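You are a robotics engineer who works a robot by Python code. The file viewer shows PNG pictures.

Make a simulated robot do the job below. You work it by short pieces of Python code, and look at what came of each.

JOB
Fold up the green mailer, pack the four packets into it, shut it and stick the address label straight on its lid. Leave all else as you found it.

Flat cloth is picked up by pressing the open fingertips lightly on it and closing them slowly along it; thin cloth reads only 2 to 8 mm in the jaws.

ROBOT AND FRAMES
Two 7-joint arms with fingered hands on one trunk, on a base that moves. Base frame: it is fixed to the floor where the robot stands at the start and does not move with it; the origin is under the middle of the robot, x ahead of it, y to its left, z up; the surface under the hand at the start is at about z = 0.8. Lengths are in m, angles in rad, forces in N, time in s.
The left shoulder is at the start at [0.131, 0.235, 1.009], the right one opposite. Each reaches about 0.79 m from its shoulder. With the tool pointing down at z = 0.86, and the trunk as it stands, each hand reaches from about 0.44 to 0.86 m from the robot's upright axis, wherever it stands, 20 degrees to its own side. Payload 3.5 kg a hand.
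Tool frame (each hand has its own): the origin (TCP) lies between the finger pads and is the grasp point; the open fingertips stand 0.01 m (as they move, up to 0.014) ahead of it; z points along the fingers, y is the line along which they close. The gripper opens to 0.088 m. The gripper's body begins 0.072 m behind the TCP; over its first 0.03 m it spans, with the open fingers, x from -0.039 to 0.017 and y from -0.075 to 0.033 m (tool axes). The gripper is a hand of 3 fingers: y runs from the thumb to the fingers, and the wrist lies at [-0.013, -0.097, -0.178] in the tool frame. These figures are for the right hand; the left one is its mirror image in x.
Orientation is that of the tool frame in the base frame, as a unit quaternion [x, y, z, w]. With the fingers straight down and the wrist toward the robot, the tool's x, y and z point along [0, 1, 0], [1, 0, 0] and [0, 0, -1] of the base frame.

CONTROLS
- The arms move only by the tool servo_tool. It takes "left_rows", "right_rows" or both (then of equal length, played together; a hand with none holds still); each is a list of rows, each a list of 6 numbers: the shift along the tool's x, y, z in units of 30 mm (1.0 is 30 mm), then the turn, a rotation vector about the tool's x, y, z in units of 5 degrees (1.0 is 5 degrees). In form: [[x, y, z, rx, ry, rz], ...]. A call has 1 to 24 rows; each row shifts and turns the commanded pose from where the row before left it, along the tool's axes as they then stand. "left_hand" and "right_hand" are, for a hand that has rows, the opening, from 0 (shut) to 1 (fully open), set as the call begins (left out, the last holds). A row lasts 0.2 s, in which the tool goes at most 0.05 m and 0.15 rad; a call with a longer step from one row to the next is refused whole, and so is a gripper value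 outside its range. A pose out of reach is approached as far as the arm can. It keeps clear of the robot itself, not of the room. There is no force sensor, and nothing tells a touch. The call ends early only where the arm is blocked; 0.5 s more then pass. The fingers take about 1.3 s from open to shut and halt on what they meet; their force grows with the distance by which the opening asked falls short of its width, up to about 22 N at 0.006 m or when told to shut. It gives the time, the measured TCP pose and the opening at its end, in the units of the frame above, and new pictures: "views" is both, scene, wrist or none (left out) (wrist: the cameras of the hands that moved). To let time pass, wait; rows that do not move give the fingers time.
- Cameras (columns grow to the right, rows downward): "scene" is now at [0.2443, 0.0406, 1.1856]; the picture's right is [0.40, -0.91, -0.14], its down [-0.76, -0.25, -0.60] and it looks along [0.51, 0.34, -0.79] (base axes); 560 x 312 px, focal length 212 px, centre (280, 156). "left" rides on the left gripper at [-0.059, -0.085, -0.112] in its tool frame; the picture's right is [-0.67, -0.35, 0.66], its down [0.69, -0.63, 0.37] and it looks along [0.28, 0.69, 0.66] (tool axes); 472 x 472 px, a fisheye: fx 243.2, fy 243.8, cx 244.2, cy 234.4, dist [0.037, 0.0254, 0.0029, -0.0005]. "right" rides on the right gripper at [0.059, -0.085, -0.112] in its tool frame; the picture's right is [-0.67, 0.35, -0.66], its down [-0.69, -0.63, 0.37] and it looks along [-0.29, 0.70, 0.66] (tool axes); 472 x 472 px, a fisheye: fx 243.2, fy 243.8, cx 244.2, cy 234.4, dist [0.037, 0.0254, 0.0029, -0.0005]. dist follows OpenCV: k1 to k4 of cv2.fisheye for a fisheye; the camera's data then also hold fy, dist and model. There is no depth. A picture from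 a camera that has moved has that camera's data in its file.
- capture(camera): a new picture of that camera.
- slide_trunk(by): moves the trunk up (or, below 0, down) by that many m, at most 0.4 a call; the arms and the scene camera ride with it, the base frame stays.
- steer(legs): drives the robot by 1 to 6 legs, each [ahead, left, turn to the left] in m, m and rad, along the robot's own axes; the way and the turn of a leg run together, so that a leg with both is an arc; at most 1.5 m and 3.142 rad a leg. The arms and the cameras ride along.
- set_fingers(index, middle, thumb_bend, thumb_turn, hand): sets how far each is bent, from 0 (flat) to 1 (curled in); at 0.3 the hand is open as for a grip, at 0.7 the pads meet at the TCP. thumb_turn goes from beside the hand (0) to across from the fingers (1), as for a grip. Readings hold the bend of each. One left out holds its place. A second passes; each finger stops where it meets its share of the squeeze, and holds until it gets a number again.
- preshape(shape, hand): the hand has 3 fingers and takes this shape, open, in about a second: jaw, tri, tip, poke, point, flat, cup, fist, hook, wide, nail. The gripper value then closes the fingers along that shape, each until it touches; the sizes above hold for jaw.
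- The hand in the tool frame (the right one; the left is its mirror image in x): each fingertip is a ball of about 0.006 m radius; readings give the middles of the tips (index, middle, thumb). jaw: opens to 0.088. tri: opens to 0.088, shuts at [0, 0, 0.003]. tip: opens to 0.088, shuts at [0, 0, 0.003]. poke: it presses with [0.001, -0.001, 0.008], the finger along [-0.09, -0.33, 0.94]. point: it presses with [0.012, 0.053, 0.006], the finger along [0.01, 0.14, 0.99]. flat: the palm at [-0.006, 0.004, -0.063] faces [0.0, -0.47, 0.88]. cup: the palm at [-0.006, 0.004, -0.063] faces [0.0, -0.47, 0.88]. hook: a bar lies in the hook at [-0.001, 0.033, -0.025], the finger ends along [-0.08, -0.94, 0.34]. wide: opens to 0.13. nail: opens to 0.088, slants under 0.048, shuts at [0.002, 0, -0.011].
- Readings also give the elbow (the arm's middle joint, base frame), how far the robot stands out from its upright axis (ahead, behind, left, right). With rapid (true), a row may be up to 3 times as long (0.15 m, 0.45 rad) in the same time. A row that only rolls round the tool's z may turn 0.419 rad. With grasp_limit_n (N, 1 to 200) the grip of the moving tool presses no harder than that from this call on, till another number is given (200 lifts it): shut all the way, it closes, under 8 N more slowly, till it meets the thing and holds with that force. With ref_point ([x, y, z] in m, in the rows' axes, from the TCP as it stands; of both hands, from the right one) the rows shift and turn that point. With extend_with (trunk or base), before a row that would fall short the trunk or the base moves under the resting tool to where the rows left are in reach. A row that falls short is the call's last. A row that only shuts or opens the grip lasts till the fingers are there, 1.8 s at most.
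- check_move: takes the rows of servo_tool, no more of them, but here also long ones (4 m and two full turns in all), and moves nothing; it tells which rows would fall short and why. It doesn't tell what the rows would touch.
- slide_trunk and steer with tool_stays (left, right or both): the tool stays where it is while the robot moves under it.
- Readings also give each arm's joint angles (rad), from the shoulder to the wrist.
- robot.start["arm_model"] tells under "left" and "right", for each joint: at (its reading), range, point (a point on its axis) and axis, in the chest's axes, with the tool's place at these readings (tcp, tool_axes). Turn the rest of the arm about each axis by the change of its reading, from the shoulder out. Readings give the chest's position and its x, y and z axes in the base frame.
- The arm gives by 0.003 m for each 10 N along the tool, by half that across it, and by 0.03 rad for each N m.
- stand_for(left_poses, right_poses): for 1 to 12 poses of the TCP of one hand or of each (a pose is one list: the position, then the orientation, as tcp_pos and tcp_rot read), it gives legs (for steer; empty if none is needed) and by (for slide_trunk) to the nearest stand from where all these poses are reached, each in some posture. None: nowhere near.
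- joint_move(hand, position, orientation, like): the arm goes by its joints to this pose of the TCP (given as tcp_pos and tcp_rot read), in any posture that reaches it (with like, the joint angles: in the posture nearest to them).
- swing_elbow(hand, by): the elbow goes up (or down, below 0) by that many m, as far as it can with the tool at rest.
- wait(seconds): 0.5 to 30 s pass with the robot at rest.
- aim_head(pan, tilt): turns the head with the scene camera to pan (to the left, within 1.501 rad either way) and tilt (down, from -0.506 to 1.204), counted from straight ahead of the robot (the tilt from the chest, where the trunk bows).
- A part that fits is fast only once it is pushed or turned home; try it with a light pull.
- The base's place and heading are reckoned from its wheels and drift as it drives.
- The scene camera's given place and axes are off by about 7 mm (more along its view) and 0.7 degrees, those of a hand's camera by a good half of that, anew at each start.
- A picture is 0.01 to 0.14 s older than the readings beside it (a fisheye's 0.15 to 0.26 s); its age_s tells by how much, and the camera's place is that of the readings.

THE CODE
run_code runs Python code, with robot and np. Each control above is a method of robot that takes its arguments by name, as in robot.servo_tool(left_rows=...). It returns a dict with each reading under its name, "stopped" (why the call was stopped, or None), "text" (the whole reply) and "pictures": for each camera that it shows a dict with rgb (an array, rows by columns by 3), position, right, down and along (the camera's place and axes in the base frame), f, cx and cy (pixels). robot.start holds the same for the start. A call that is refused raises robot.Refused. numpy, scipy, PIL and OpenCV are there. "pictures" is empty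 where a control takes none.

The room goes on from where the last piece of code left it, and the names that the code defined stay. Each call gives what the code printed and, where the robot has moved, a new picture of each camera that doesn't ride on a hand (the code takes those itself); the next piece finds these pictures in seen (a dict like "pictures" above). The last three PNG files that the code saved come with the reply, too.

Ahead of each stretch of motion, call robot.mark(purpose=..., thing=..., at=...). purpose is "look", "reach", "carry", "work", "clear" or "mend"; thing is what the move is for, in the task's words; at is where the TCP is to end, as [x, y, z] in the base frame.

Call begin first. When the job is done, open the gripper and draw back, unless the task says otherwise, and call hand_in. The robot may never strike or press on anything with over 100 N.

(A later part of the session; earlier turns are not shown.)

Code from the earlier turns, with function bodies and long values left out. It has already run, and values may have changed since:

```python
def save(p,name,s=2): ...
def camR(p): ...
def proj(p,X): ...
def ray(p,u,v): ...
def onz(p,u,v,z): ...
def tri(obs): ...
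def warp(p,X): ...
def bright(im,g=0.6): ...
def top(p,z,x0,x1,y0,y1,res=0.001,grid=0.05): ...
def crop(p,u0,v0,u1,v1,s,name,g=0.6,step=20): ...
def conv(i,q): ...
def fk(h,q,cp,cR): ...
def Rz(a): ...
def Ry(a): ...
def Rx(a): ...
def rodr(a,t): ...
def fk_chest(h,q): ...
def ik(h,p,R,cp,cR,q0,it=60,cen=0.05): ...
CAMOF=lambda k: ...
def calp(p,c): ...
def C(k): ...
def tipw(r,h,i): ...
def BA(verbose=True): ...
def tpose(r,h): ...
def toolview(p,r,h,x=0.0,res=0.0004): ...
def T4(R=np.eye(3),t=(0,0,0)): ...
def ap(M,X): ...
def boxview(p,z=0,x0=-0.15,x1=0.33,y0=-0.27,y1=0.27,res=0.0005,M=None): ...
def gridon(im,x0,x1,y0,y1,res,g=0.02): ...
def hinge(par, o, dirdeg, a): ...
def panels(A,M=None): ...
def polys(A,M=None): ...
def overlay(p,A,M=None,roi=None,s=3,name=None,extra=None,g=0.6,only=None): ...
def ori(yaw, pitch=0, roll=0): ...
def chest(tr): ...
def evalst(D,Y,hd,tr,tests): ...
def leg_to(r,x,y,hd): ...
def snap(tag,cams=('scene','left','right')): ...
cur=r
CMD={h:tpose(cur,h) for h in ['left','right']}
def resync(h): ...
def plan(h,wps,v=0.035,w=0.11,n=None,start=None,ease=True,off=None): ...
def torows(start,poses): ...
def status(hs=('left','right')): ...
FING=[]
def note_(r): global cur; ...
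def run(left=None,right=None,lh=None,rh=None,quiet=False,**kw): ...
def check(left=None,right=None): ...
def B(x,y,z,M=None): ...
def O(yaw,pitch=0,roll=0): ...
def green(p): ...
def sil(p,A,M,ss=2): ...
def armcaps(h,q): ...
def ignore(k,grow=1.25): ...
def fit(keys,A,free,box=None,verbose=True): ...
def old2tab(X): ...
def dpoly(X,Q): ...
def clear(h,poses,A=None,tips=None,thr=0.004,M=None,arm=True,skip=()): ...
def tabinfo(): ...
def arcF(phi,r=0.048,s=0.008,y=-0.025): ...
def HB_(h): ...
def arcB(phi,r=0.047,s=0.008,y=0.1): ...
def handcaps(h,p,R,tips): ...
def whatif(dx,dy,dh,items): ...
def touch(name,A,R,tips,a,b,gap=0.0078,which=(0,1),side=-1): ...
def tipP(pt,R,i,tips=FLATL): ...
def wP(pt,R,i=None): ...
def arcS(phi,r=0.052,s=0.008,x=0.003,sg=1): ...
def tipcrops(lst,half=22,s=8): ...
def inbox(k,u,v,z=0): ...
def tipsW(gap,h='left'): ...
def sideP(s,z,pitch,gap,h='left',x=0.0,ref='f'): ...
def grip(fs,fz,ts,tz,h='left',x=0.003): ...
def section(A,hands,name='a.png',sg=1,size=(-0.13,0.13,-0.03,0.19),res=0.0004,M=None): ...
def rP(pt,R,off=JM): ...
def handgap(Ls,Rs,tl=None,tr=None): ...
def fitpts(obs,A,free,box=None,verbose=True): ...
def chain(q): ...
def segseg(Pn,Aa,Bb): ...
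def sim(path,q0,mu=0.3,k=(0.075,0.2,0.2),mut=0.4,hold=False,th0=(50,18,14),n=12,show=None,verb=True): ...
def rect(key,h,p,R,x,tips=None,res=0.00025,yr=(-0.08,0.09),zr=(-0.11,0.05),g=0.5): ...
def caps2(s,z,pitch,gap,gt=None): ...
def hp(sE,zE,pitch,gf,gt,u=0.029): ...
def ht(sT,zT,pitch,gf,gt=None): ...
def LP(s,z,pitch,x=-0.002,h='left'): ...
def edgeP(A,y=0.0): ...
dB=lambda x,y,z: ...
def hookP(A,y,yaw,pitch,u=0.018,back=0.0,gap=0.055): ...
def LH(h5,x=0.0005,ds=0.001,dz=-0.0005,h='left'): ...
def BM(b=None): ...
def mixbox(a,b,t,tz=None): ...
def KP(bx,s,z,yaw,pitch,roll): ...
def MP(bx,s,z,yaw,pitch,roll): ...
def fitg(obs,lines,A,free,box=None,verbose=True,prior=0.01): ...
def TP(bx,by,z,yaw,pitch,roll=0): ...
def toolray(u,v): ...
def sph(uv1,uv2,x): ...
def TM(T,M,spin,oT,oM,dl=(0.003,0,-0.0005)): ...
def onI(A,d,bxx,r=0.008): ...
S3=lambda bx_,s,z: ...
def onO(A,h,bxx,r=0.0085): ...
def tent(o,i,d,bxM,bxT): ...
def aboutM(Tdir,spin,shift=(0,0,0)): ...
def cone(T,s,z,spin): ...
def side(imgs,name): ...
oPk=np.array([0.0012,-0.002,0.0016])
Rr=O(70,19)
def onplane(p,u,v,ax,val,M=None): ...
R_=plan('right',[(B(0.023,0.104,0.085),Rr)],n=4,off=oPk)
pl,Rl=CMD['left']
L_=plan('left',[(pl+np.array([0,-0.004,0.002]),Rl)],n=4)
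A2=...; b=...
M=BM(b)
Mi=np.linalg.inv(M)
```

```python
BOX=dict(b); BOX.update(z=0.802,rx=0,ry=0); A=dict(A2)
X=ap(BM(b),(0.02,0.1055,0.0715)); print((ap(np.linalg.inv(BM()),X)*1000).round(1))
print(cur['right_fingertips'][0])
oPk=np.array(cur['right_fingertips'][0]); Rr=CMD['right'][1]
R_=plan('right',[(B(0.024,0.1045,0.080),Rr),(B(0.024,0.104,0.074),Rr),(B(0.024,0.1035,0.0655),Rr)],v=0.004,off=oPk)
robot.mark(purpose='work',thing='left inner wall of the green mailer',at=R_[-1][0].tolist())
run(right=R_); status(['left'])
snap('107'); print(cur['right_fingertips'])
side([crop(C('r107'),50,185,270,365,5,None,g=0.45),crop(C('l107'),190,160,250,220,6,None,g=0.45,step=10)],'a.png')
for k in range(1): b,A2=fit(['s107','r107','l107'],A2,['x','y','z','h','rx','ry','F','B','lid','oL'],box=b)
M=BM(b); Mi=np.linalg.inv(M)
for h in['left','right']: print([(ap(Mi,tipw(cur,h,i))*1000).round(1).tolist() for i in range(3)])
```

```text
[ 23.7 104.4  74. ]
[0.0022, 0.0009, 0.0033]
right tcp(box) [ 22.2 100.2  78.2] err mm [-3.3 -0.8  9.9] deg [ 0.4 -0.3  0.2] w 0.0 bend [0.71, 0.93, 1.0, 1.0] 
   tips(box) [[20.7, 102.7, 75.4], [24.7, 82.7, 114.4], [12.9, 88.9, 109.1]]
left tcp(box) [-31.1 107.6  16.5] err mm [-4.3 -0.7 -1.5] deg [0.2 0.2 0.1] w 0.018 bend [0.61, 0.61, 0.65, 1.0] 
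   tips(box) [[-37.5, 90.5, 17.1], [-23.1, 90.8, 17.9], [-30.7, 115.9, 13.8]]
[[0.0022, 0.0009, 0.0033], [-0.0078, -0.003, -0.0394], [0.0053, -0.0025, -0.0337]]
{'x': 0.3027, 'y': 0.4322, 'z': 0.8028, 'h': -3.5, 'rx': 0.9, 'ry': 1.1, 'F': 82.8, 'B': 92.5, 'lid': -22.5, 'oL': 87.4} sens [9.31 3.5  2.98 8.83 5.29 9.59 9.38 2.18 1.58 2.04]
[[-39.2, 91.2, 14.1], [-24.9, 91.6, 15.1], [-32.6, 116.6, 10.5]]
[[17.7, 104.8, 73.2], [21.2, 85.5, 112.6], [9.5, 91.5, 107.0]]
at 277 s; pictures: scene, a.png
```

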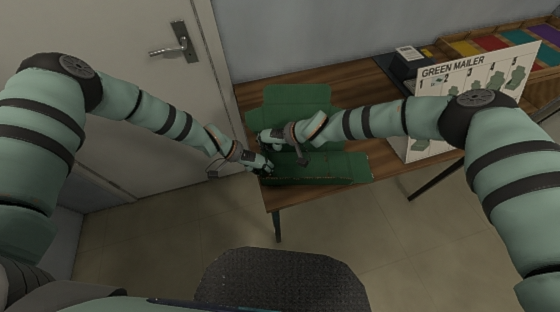

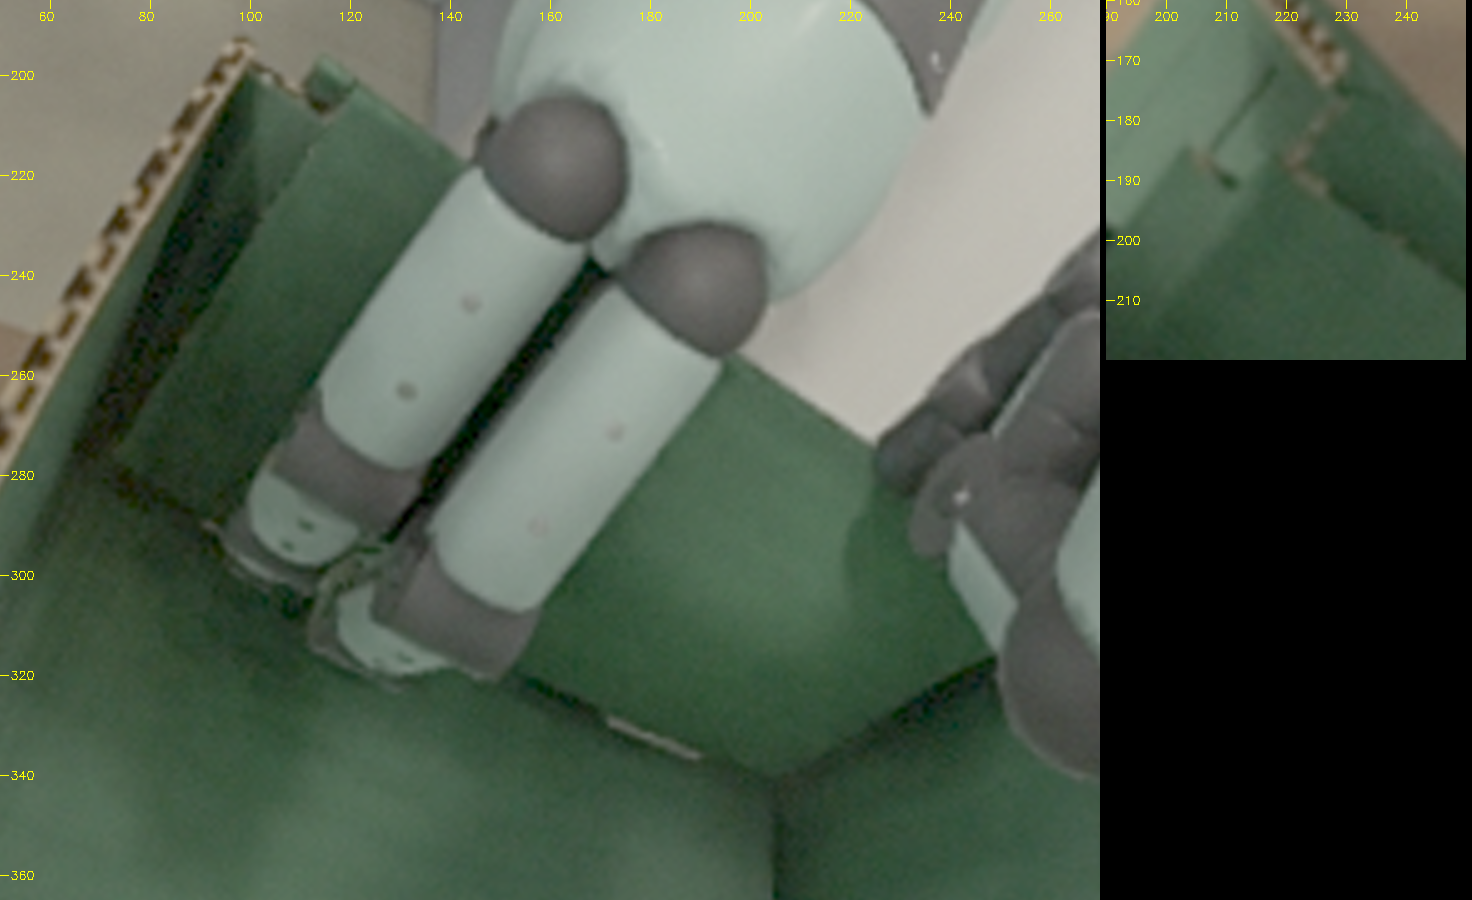

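```python
robot.mark(purpose='work',thing='left inner wall of the green mailer',at=CMD['left'][0].tolist())
run(left=[CMD['left']]*5,lh=0.0); status(['right'])
snap('108'); print(cur['right_fingertips'])
side([crop(C('r108'),50,185,270,365,5,None,g=0.45),crop(C('l108'),190,160,250,220,6,None,g=0.45,step=10)],'a.png')
for k in range(1): b,A2=fit(['s108','r108','l108'],A2,['x','y','z','h','rx','ry','F','B','lid','oL'],box=b)
M=BM(b); Mi=np.linalg.inv(M)
for h in['left','right']: print([(ap(Mi,tipw(cur,h,i))*1000).round(1).tolist() for i in range(3)])
```

```text
left tcp(box) [-31.  107.5  16.7] err mm [-4.2 -0.8 -1.3] deg [0.2 0.2 0.1] w 0.0178 bend [0.61, 0.62, 0.65, 1.0] 
   tips(box) [[-37.1, 91.5, 17.5], [-23.0, 90.7, 18.1], [-30.3, 116.1, 14.2]]
right tcp(box) [ 22.3 100.3  78.2] err mm [-3.3 -0.7  9.9] deg [ 0.4 -0.2  0.2] w 0.0 bend [0.71, 0.93, 1.0, 1.0] 
   tips(box) [[20.7, 102.8, 75.4], [24.8, 82.8, 114.4], [13.1, 89.0, 109.1]]
[[0.0022, 0.0009, 0.0033], [-0.0078, -0.003, -0.0394], [0.0053, -0.0025, -0.0337]]
{'x': 0.3027, 'y': 0.4319, 'z': 0.8026, 'h': -3.7, 'rx': 0.9, 'ry': 1.1, 'F': 82.6, 'B': 92.6, 'lid': -22.7, 'oL': 87.2} sens [8.92 3.2  2.54 8.36 4.77 9.37 8.9  2.13 1.56 2.14]
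[[-39.0, 92.4, 14.7], [-25.0, 91.7, 15.6], [-32.4, 116.9, 11.1]]
[[17.5, 105.2, 73.5], [21.1, 85.8, 112.8], [9.3, 91.8, 107.3]]
at 278 s; pictures: scene, a.png
```

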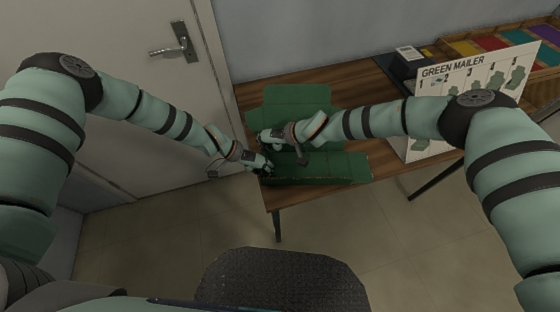

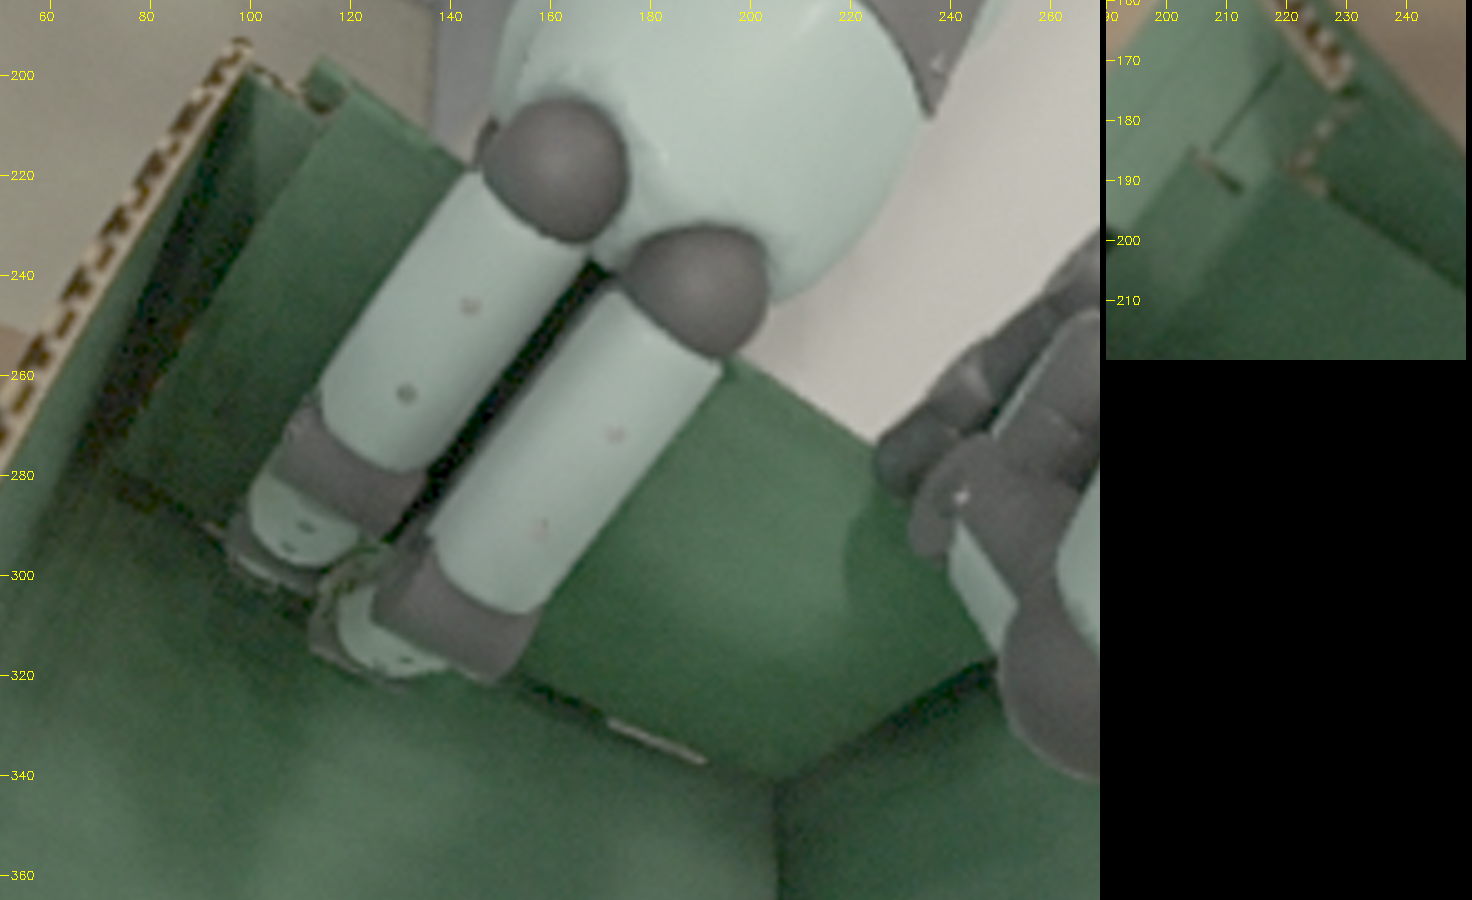

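```python
R_=plan('right',[(B(0.0235,0.1035,0.0705),Rr)],n=3,off=oPk)
robot.mark(purpose='work',thing='left inner wall of the green mailer',at=R_[-1][0].tolist())
run(right=R_+[R_[-1]]*4); status(['left'])
snap('109'); print(cur['right_fingertips'])
side([crop(C('r109'),50,185,270,365,5,None,g=0.45),crop(C('l109'),190,160,250,220,6,None,g=0.45,step=10)],'a.png')
```

```text
right tcp(box) [ 23.1 100.7  78.5] err mm [-1.9 -0.3  5.2] deg [ 0.2 -0.3  0.2] w 0.0 bend [0.71, 0.93, 1.0, 1.0] 
   tips(box) [[22.6, 102.8, 76.5], [25.7, 83.4, 114.7], [13.9, 89.5, 109.5]]
left tcp(box) [-30.1 109.2  16.5] err mm [-3.3  0.9 -1.5] deg [0.1 0.2 0.1] w 0.0178 bend [0.61, 0.62, 0.65, 1.0] 
   tips(box) [[-36.2, 93.2, 17.3], [-22.1, 92.3, 18.0], [-29.4, 117.7, 14.0]]
[[0.0011, 0.001, 0.0025], [-0.0078, -0.003, -0.0394], [0.0053, -0.0025, -0.0337]]
at 280 s; pictures: scene, a.png
```

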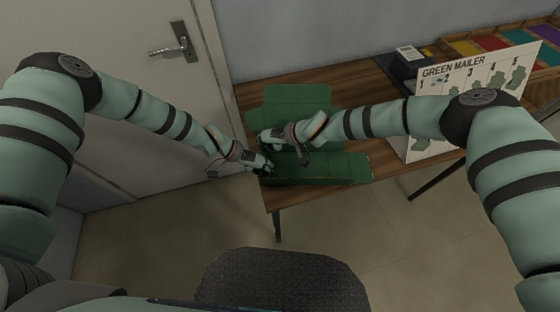

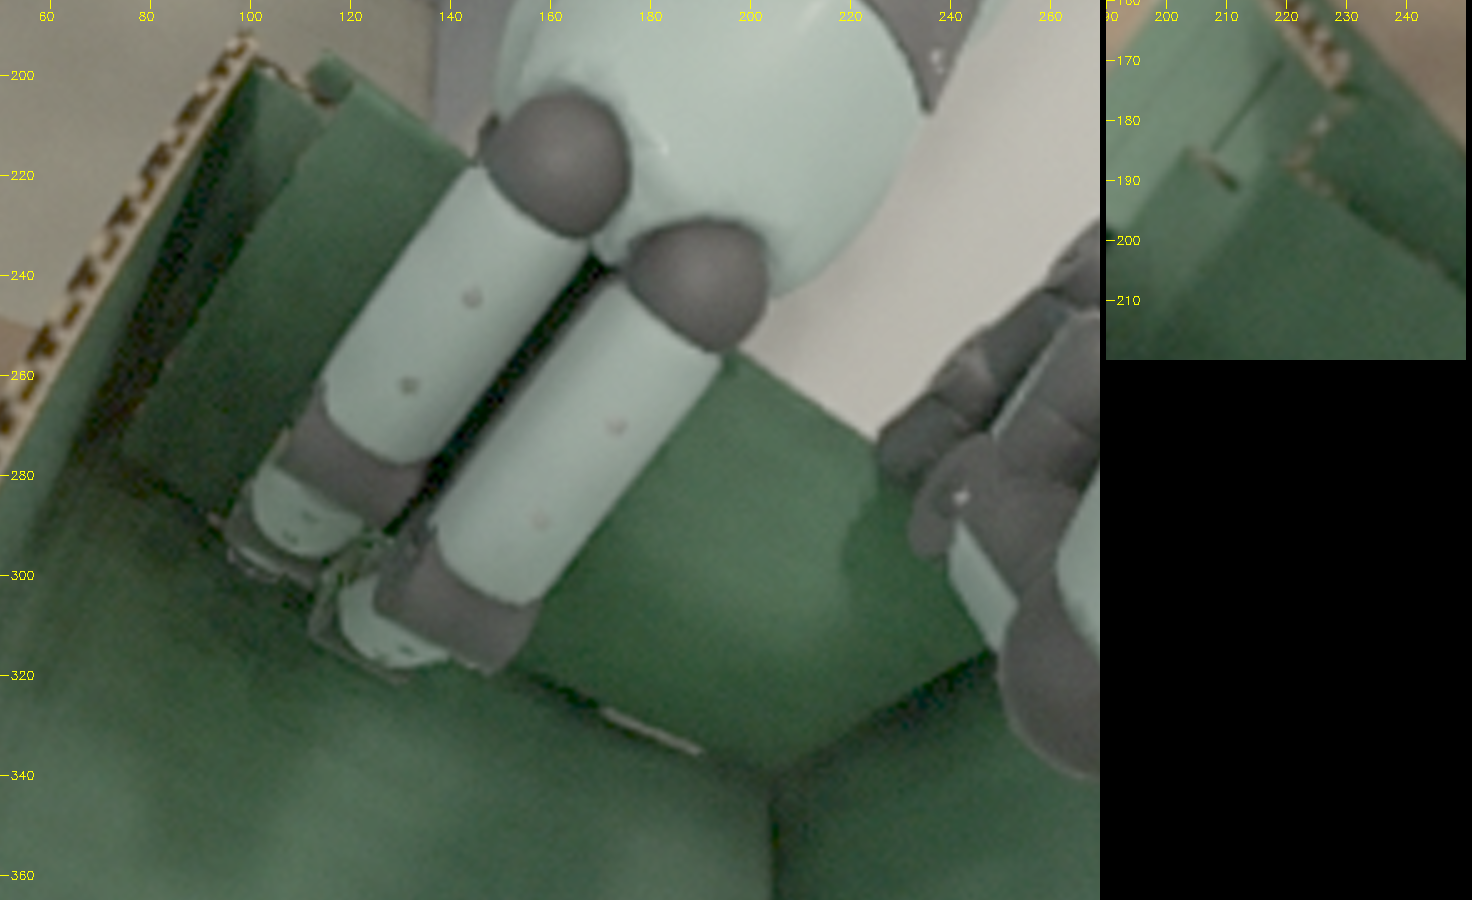

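```python
R_=plan('right',[(B(0.0235,0.1035,0.0755),Rr)],n=3,off=oPk)
robot.mark(purpose='work',thing='left inner wall of the green mailer',at=R_[-1][0].tolist())
run(right=R_+[R_[-1]]*4,left=[CMD['left']],lh=0.0)
snap('110'); print(cur['right_fingertips'])
side([crop(C('r110'),50,185,270,365,5,None,g=0.45),crop(C('l110'),190,160,250,220,6,None,g=0.45,step=10)],'a.png')
```

```text
left tcp(box) [-29.3 109.3  18.5] err mm [-2.5  1.   0.5] deg [0.1 0.  0. ] w 0.0174 bend [0.62, 0.62, 0.65, 1.0] 
   tips(box) [[-35.4, 93.3, 19.3], [-21.3, 92.4, 20.0], [-27.2, 117.4, 15.9]]
right tcp(box) [ 22.  100.4  79.2] err mm [-3.1 -0.6  0.9] deg [ 0.  -0.3  0.2] w 0.0 bend [0.71, 0.93, 1.0, 1.0] 
   tips(box) [[18.8, 100.3, 76.8], [24.5, 83.1, 115.5], [12.7, 89.2, 110.2]]
[[0.003, -0.0017, 0.0019], [-0.0078, -0.003, -0.0394], [0.0053, -0.0025, -0.0337]]
at 282 s; pictures: scene, a.png
```

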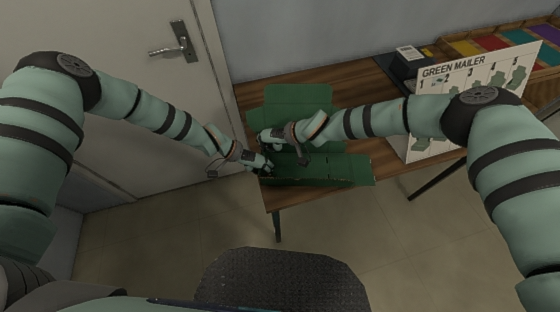

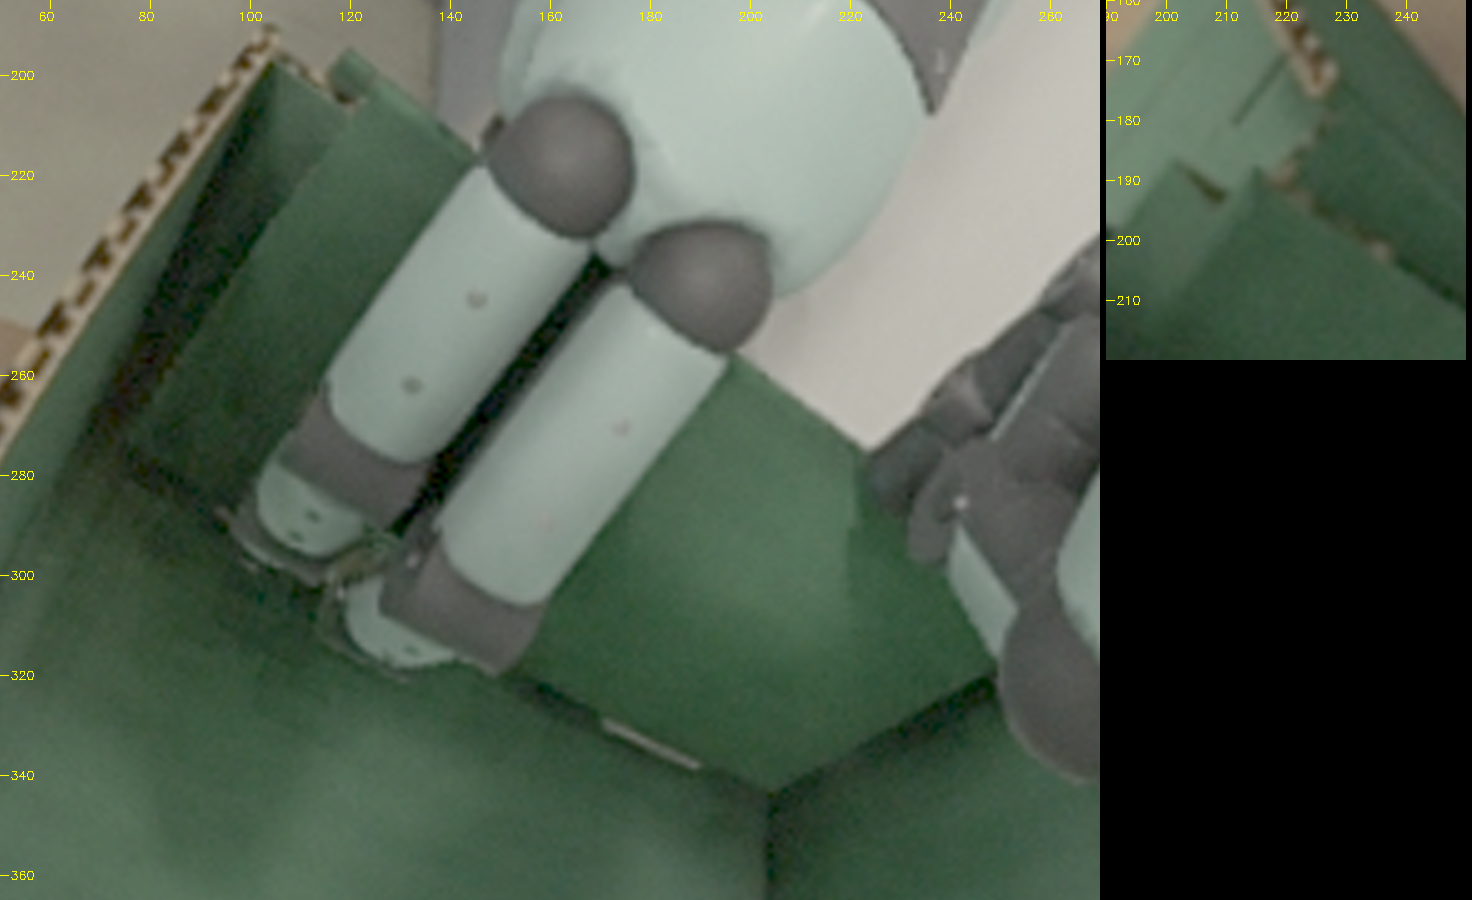

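```python
A2.update(B=82,lid=-8,sL=78,iL=95)
for k in range(2): b,A2=fit(['s110','r110','l110'],A2,['x','y','z','h','rx','ry','F','B','oL'],box=b)
M=BM(b); Mi=np.linalg.inv(M)
for h in['left','right']: print([(ap(Mi,tipw(cur,h,i))*1000).round(1).tolist() for i in range(3)])
p=C('r110')
print('tab',onplane(p,170.5,329,2,0.001,M)*1000,onplane(p,189.5,338,2,0.001,M)*1000,'corner',onplane(p,203,343,2,0.003,M)*1000,onplane(p,75,276,2,0.003,M)*1000)
print(cur['left_fingertips'],cur['left_bend'])
overlay(p,A2,M=M,roi=(40,180,300,360),s=5,g=0.5,only=['oL','sL','iL','F','B','eFL','eBL','base'],name='a.png')
crop(C('l110'),80,120,320,380,4,'b.png',g=0.45)
for f in FING[-60:]:
    if f[0]=='left': print(f[2],f[3])
```

```text
{'x': 0.2974, 'y': 0.4311, 'z': 0.8041, 'h': -6.4, 'rx': 0.7, 'ry': 2.5, 'F': 83.5, 'B': 82.6, 'oL': 88.7} sens [8.9  3.18 2.81 8.76 5.34 9.48 8.96 2.07 1.41]
{'x': 0.2974, 'y': 0.4312, 'z': 0.804, 'h': -6.4, 'rx': 0.8, 'ry': 2.9, 'F': 83.1, 'B': 82.8, 'oL': 88.9} sens [8.68 3.24 2.88 8.68 5.49 9.25 8.3  1.97 1.44]
[[-37.1, 93.7, 14.3], [-23.1, 93.6, 15.6], [-30.1, 118.1, 10.9]]
[[13.7, 104.6, 74.2], [18.4, 88.2, 113.4], [6.6, 93.6, 107.4]]
tab [24.85378243 96.6924955   1.        ] [44.77446116 96.54567859  1.        ] corner [58.32715673 96.24588911  3.        ] [-58.09654788  95.73198495   3.        ]
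[[-0.0047, 0.0163, 0.0023], [0.0094, 0.0161, 0.0016], [0.0014, -0.0086, 0.001]] [0.62, 0.62, 0.65, 1.0]
[0.26, 0.46, 0.45, 0.99] [[-0.0071, 0.0541, 0.0001], [0.0026, 0.0322, 0.0018], [-0.001, -0.0292, 0.0032]]
[0.26, 0.46, 0.45, 0.99] [[-0.0071, 0.0541, 0.0001], [0.0026, 0.0322, 0.0018], [-0.0008, -0.03, 0.003]]
[0.42, 0.46, 0.39, 0.99] [[-0.0056, 0.0368, 0.0029], [0.0026, 0.0322, 0.0018], [0.0008, -0.0368, 0.003]]
[0.43, 0.45, 0.39, 0.99] [[-0.0054, 0.0349, 0.0027], [0.0027, 0.0332, 0.0015], [0.0008, -0.0368, 0.003]]
[0.43, 0.44, 0.51, 1.0] [[-0.0052, 0.0355, 0.0029], [0.0089, 0.0345, 0.0027], [0.0002, -0.0179, 0.0022]]
[0.53, 0.53, 0.76, 1.0] [[-0.0047, 0.0252, 0.0033], [0.009, 0.0246, 0.0028], [-0.0007, 0.0006, -0.0025]]
[0.53, 0.54, 0.75, 1.0] [[-0.0034, 0.0235, 0.0034], [0.0092, 0.0235, 0.0019], [-0.0007, 0.0006, -0.0025]]
[0.55, 0.56, 0.77, 1.0] [[-0.0045, 0.0229, 0.0033], [0.0087, 0.0238, 0.0023], [-0.0016, 0.0023, -0.0017]]
[0.58, 0.58, 0.79, 1.0] [[-0.0051, 0.0212, 0.0023], [0.0093, 0.0216, 0.0017], [-0.0012, 0.0028, -0.0014]]
[0.54, 0.54, 0.75, 1.0] [[-0.0059, 0.024, 0.0031], [0.0087, 0.0244, 0.0021], [-0.001, -0.0011, 0.0]]
[0.58, 0.57, 0.75, 1.0] [[-0.004, 0.0198, 0.0025], [0.0086, 0.0223, 0.0023], [-0.0002, -0.0004, -0.0002]]
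[0.43, 0.46, 0.47, 0.99] [[-0.0052, 0.0356, 0.0033], [0.0089, 0.0328, 0.0028], [0.0003, -0.0319, 0.0026]]
[0.47, 0.48, 0.47, 0.99] [[-0.0051, 0.0306, 0.0033], [0.0093, 0.0307, 0.0029], [0.0003, -0.0319, 0.0026]]
[0.58, 0.57, 0.73, 1.0] [[-0.0046, 0.0197, 0.003], [0.009, 0.021, 0.0016], [-0.0007, 0.0012, 0.0007]]
[0.58, 0.57, 0.7, 1.0] [[-0.006, 0.0185, 0.0029], [0.009, 0.0199, 0.0022], [0.0004, 0.0037, 0.0016]]
[0.59, 0.58, 0.7, 1.0] [[-0.006, 0.0185, 0.0029], [0.0102, 0.0201, 0.0021], [-0.0009, 0.0016, 0.0016]]
[0.58, 0.59, 0.2, 1.0] [[-0.006, 0.0185, 0.0029], [0.0089, 0.0188, 0.0015], [-0.0009, 0.0016, 0.0016]]
[0.58, 0.59, 0.19, 1.0] [[-0.0038, 0.0192, 0.0036], [0.0089, 0.0188, 0.0015], [-0.0001, 0.002, 0.0017]]
[0.59, 0.57, 0.16, 1.0] [[-0.0049, 0.0183, 0.004], [0.0085, 0.0216, 0.0011], [0.0016, 0.0017, 0.0016]]
[0.58, 0.6, 0.32, 1.0] [[-0.005, 0.0192, 0.0032], [0.0093, 0.0181, 0.0016], [-0.0009, 0.0016, 0.0024]]
[0.59, 0.6, 0.19, 1.0] [[-0.005, 0.0192, 0.0032], [0.0087, 0.018, 0.0006], [-0.0007, 0.0022, 0.0016]]
[0.59, 0.61, 0.7, 1.0] [[-0.005, 0.0192, 0.0032], [0.0087, 0.018, 0.0006], [0.0003, 0.002, 0.0018]]
[0.59, 0.6, 0.32, 1.0] [[-0.0053, 0.0196, 0.0029], [0.0087, 0.018, 0.0006], [0.0003, 0.002, 0.0018]]
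[0.59, 0.6, 0.32, 1.0] [[-0.0053, 0.0196, 0.0029], [0.0087, 0.018, 0.0006], [0.0003, 0.002, 0.0018]]
[0.5, 0.49, 0.53, 1.0] [[-0.0044, 0.0272, 0.003], [0.009, 0.0295, 0.0039], [0.0001, -0.0199, 0.0023]]
[0.6, 0.61, 0.63, 1.0] [[-0.0061, 0.0169, 0.0025], [0.0095, 0.0178, 0.0019], [-0.0001, -0.0078, -0.0004]]
[0.61, 0.61, 0.65, 1.0] [[-0.0049, 0.0174, 0.0027], [0.0094, 0.0161, 0.0016], [-0.0003, -0.0086, 0.0011]]
[0.61, 0.62, 0.65, 1.0] [[-0.0047, 0.0163, 0.0023], [0.0094, 0.0161, 0.0016], [0.0, -0.0089, 0.0008]]
[0.61, 0.62, 0.65, 1.0] [[-0.0047, 0.0163, 0.0023], [0.0094, 0.0161, 0.0016], [0.0, -0.0089, 0.0008]]
[0.62, 0.62, 0.65, 1.0] [[-0.0047, 0.0163, 0.0023], [0.0094, 0.0161, 0.0016], [0.0014, -0.0086, 0.001]]
at 282 s; pictures: a.png, b.png
```

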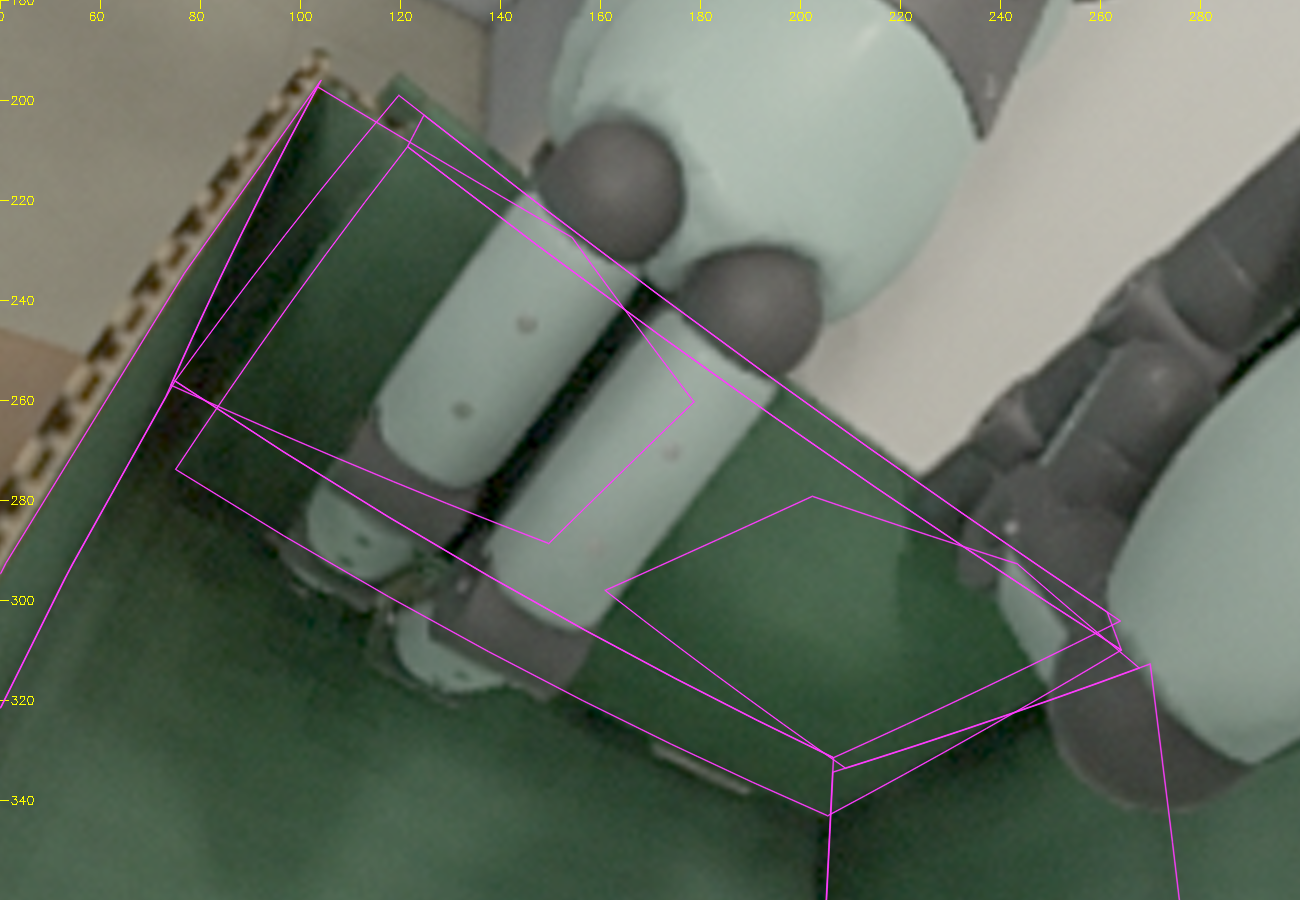

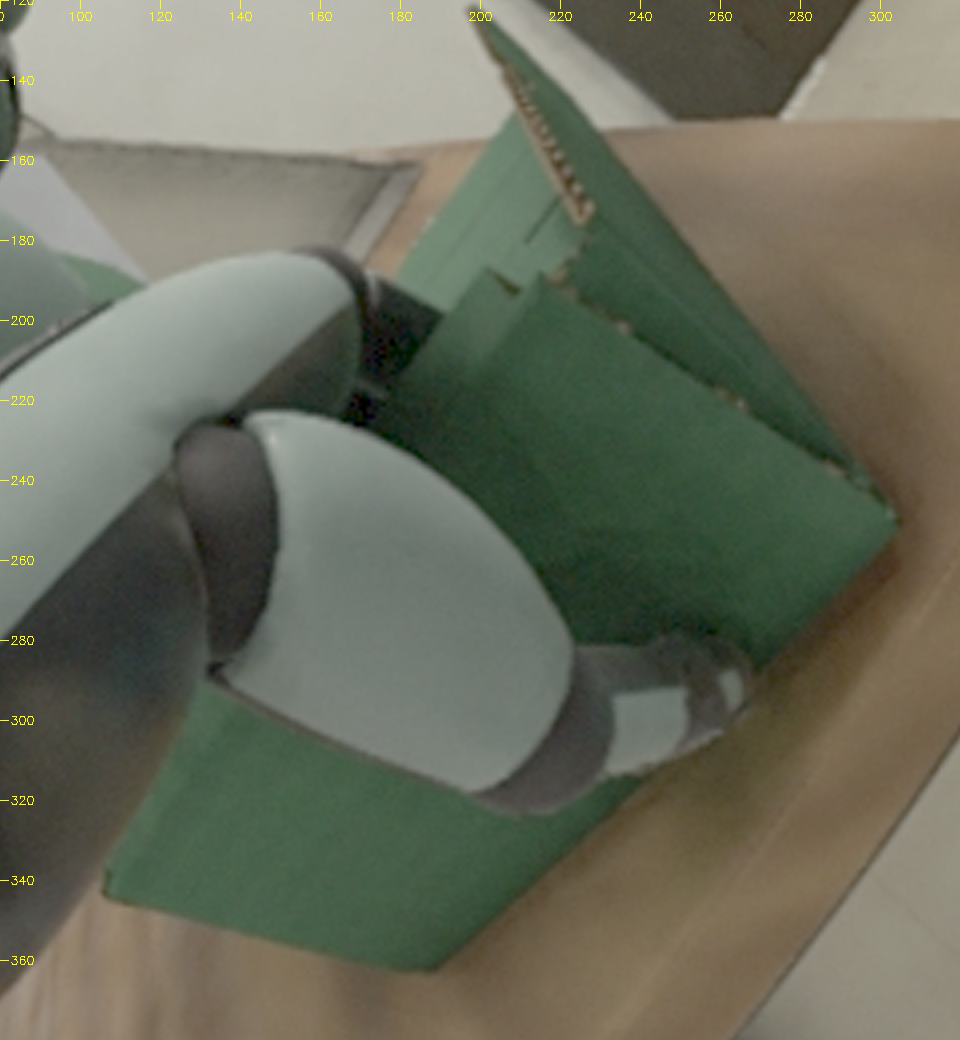

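```python
robot.mark(purpose='mend',thing='left inner wall of the green mailer',at=CMD['left'][0].tolist())
run(left=[CMD['left']]*2,lh=0.16,grasp_limit_n=200)
run(left=[CMD['left']]*7,lh=0.0); status(['right'])
snap('111'); print(cur['right_fingertips'],cur['left_fingertips'])
side([crop(C('r111'),50,185,270,365,5,None,g=0.45),crop(C('l111'),190,160,250,220,6,None,g=0.45,step=10)],'a.png')
```

```text
left tcp(box) [-29.3 109.2  18.4] err mm [-2.5  0.9  0.4] deg [0.1 0.  0.1] w 0.0204 bend [0.58, 0.59, 0.64, 1.0] 
   tips(box) [[-36.2, 90.4, 18.9], [-21.5, 89.5, 19.5], [-27.3, 121.8, 13.8]]
left tcp(box) [-29.3 109.2  18.3] err mm [-2.5  0.9  0.3] deg [0.1 0.1 0. ] w 0.0126 bend [0.66, 0.66, 0.68, 1.0] 
   tips(box) [[-33.8, 97.1, 18.5], [-21.4, 95.8, 18.3], [-27.9, 113.9, 17.6]]
right tcp(box) [ 22.1 100.4  79.3] err mm [-3.  -0.6  1. ] deg [ 0.1 -0.2  0.2] w 0.0 bend [0.71, 0.93, 1.0, 1.0] 
   tips(box) [[21.1, 102.5, 77.0], [24.7, 83.1, 115.6], [12.9, 89.2, 110.3]]
[[0.0016, 0.0009, 0.0027], [-0.0078, -0.003, -0.0394], [0.0053, -0.0025, -0.0337]] [[-0.0034, 0.0123, 0.0022], [0.009, 0.0125, 0.0024], [0.001, -0.0048, -0.0002]]
at 284 s; pictures: scene, a.png
```

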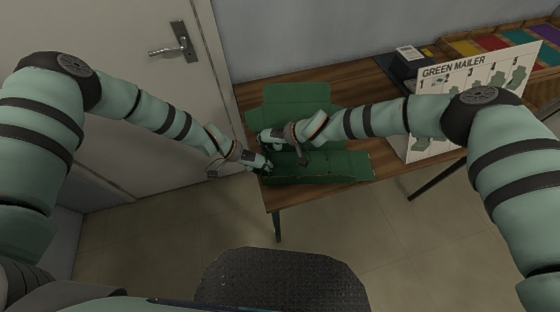

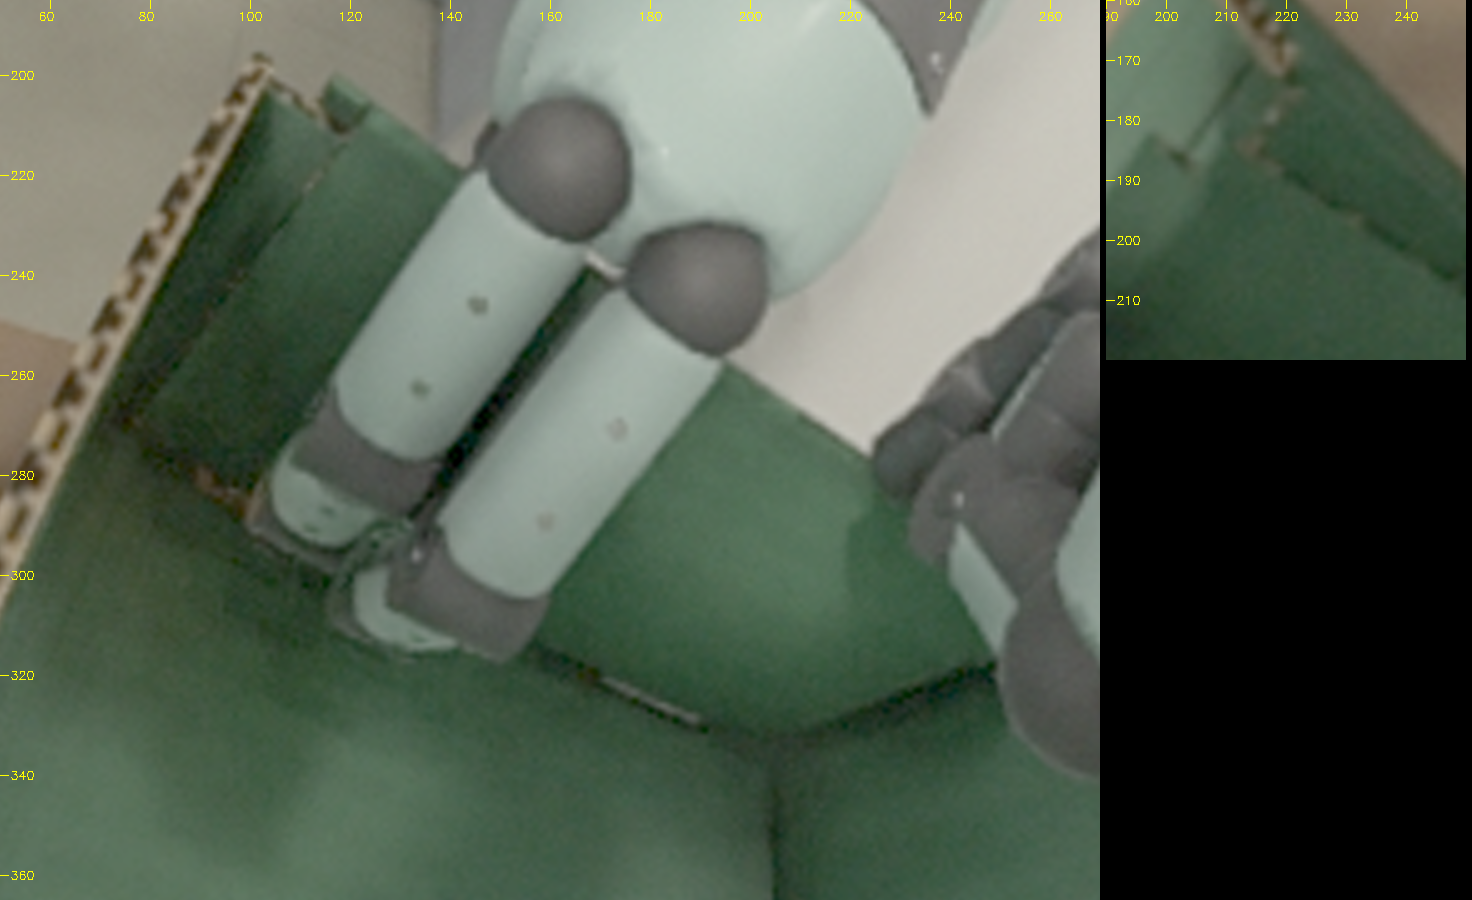

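```python
for k in range(2): b,A2=fit(['s111','r111','l111'],A2,['x','y','z','h','rx','ry','F','B','oL'],box=b)
M=BM(b); Mi=np.linalg.inv(M)
for h in['left','right']: print([(ap(Mi,tipw(cur,h,i))*1000).round(1).tolist() for i in range(3)])
p=C('r111')
print('tab',onplane(p,170.5,320.5,2,0.001,M)*1000,onplane(p,190,329,2,0.001,M)*1000)
X=ap(M,(0.02,0.104,0.068)); print('inner edge in BOX',(ap(np.linalg.inv(BM()),X)*1000).round(1))
side([crop(C('r111'),152,302,202,347,9,None,g=0.4,step=10),crop(C('r111'),205,255,255,300,9,None,g=0.4,step=10),overlay(C('s111'),A2,M=M,roi=(245,130,285,185),s=8,g=0.4,only=['oL','sL'],extra=[tipw(cur,'right',0)])],'a.png')
```

```text
{'x': 0.3036, 'y': 0.4281, 'z': 0.8056, 'h': -2.9, 'rx': 0.3, 'ry': 3.5, 'F': 84.4, 'B': 83.8, 'oL': 88.9} sens [7.07 3.05 2.48 7.78 4.61 3.79 1.99 1.92 1.66]
{'x': 0.3036, 'y': 0.4282, 'z': 0.8057, 'h': -2.9, 'rx': 0.3, 'ry': 3.5, 'F': 84.4, 'B': 83.9, 'oL': 89.1} sens [7.09 3.14 2.28 7.84 4.73 3.95 2.14 1.85 1.58]
[[-36.0, 101.9, 12.1], [-23.7, 100.6, 12.7], [-30.1, 118.7, 11.5]]
[[15.1, 107.5, 73.9], [16.3, 88.2, 112.6], [4.9, 94.4, 106.6]]
tab [ 23.33634065 104.57061243   1.        ] [ 44.26202683 104.4849923    1.        ]
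inner edge in BOX [25.6 99.1 70.9]
at 284 s; pictures: a.png
```

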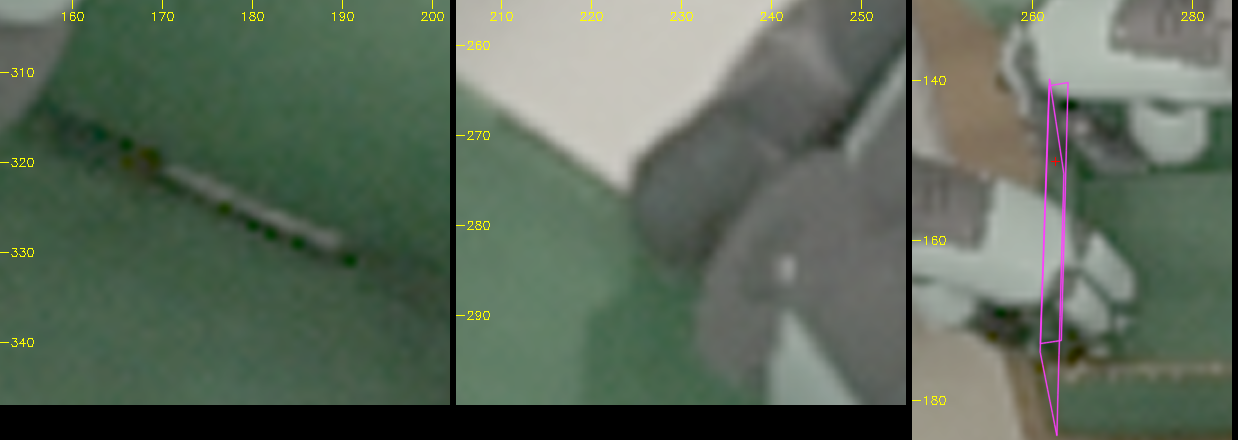

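```python
oPk=np.array([0.0018,0.0005,0.0027])
R_=plan('right',[(B(0.025,0.100,0.0755),Rr),(B(0.025,0.0995,0.069),Rr),(B(0.0255,0.099,0.058),Rr)],v=0.0035,off=oPk)
pl,Rl=CMD['left']
L_=plan('left',[(pl+np.array([0,0,-0.005]),Rl)],n=4)
robot.mark(purpose='work',thing='left inner wall of the green mailer',at=R_[-1][0].tolist())
run(left=L_,right=R_+[R_[-1]]*2)
snap('112'); print(cur['right_fingertips'],cur['left_fingertips'])
side([crop(C('r112'),50,185,270,365,5,None,g=0.45),crop(C('l112'),180,160,240,220,6,None,g=0.45,step=10)],'a.png')
for k in range(1): b,A2=fit(['s112','r112','l112'],A2,['x','y','z','h','rx','ry','F','B','oL'],box=b)
M=BM(b); Mi=np.linalg.inv(M)
for h in['left','right']: print([(ap(Mi,tipw(cur,h,i))*1000).round(1).tolist() for i in range(3)])
side([crop(C('r111'),152,302,202,347,9,None,g=0.4,step=10),crop(C('r112'),152,302,202,347,9,None,g=0.4,step=10)],'b.png')
```

```text
left tcp(box) [-30.3 107.9  12.5] err mm [-3.5 -0.4 -0.5] deg [ 0.2 -0.2  0.2] w 0.0122 bend [0.66, 0.66, 0.68, 1.0] 
   tips(box) [[-36.6, 97.1, 12.8], [-22.4, 94.4, 12.5], [-29.9, 112.6, 10.8]]
right tcp(box) [20.6 97.1 76.3] err mm [-6.2 -0.1 15.9] deg [ 0.6 -0.3  0.3] w 0.0 bend [0.7, 0.93, 1.0, 1.0] 
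   tips(box) [[19.6, 99.2, 74.1], [23.2, 79.4, 112.4], [11.4, 85.6, 107.2]]
[[0.0016, 0.0009, 0.0027], [-0.0078, -0.003, -0.0394], [0.0053, -0.0025, -0.0337]] [[-0.0053, 0.0111, 0.0018], [0.009, 0.0125, 0.0024], [0.0, -0.005, 0.0008]]
{'x': 0.3029, 'y': 0.4283, 'z': 0.8012, 'h': -2.9, 'rx': 1.0, 'ry': 0.9, 'F': 83.4, 'B': 83.9, 'oL': 88.0} sens [8.67 3.24 2.58 8.31 4.7  9.39 8.69 2.29 1.75]
[[-37.5, 102.0, 11.3], [-23.4, 99.3, 11.3], [-30.8, 117.4, 9.1]]
[[17.6, 105.0, 73.5], [20.5, 85.8, 112.2], [8.8, 92.0, 106.7]]
at 287 s; pictures: scene, a.png, b.png
```

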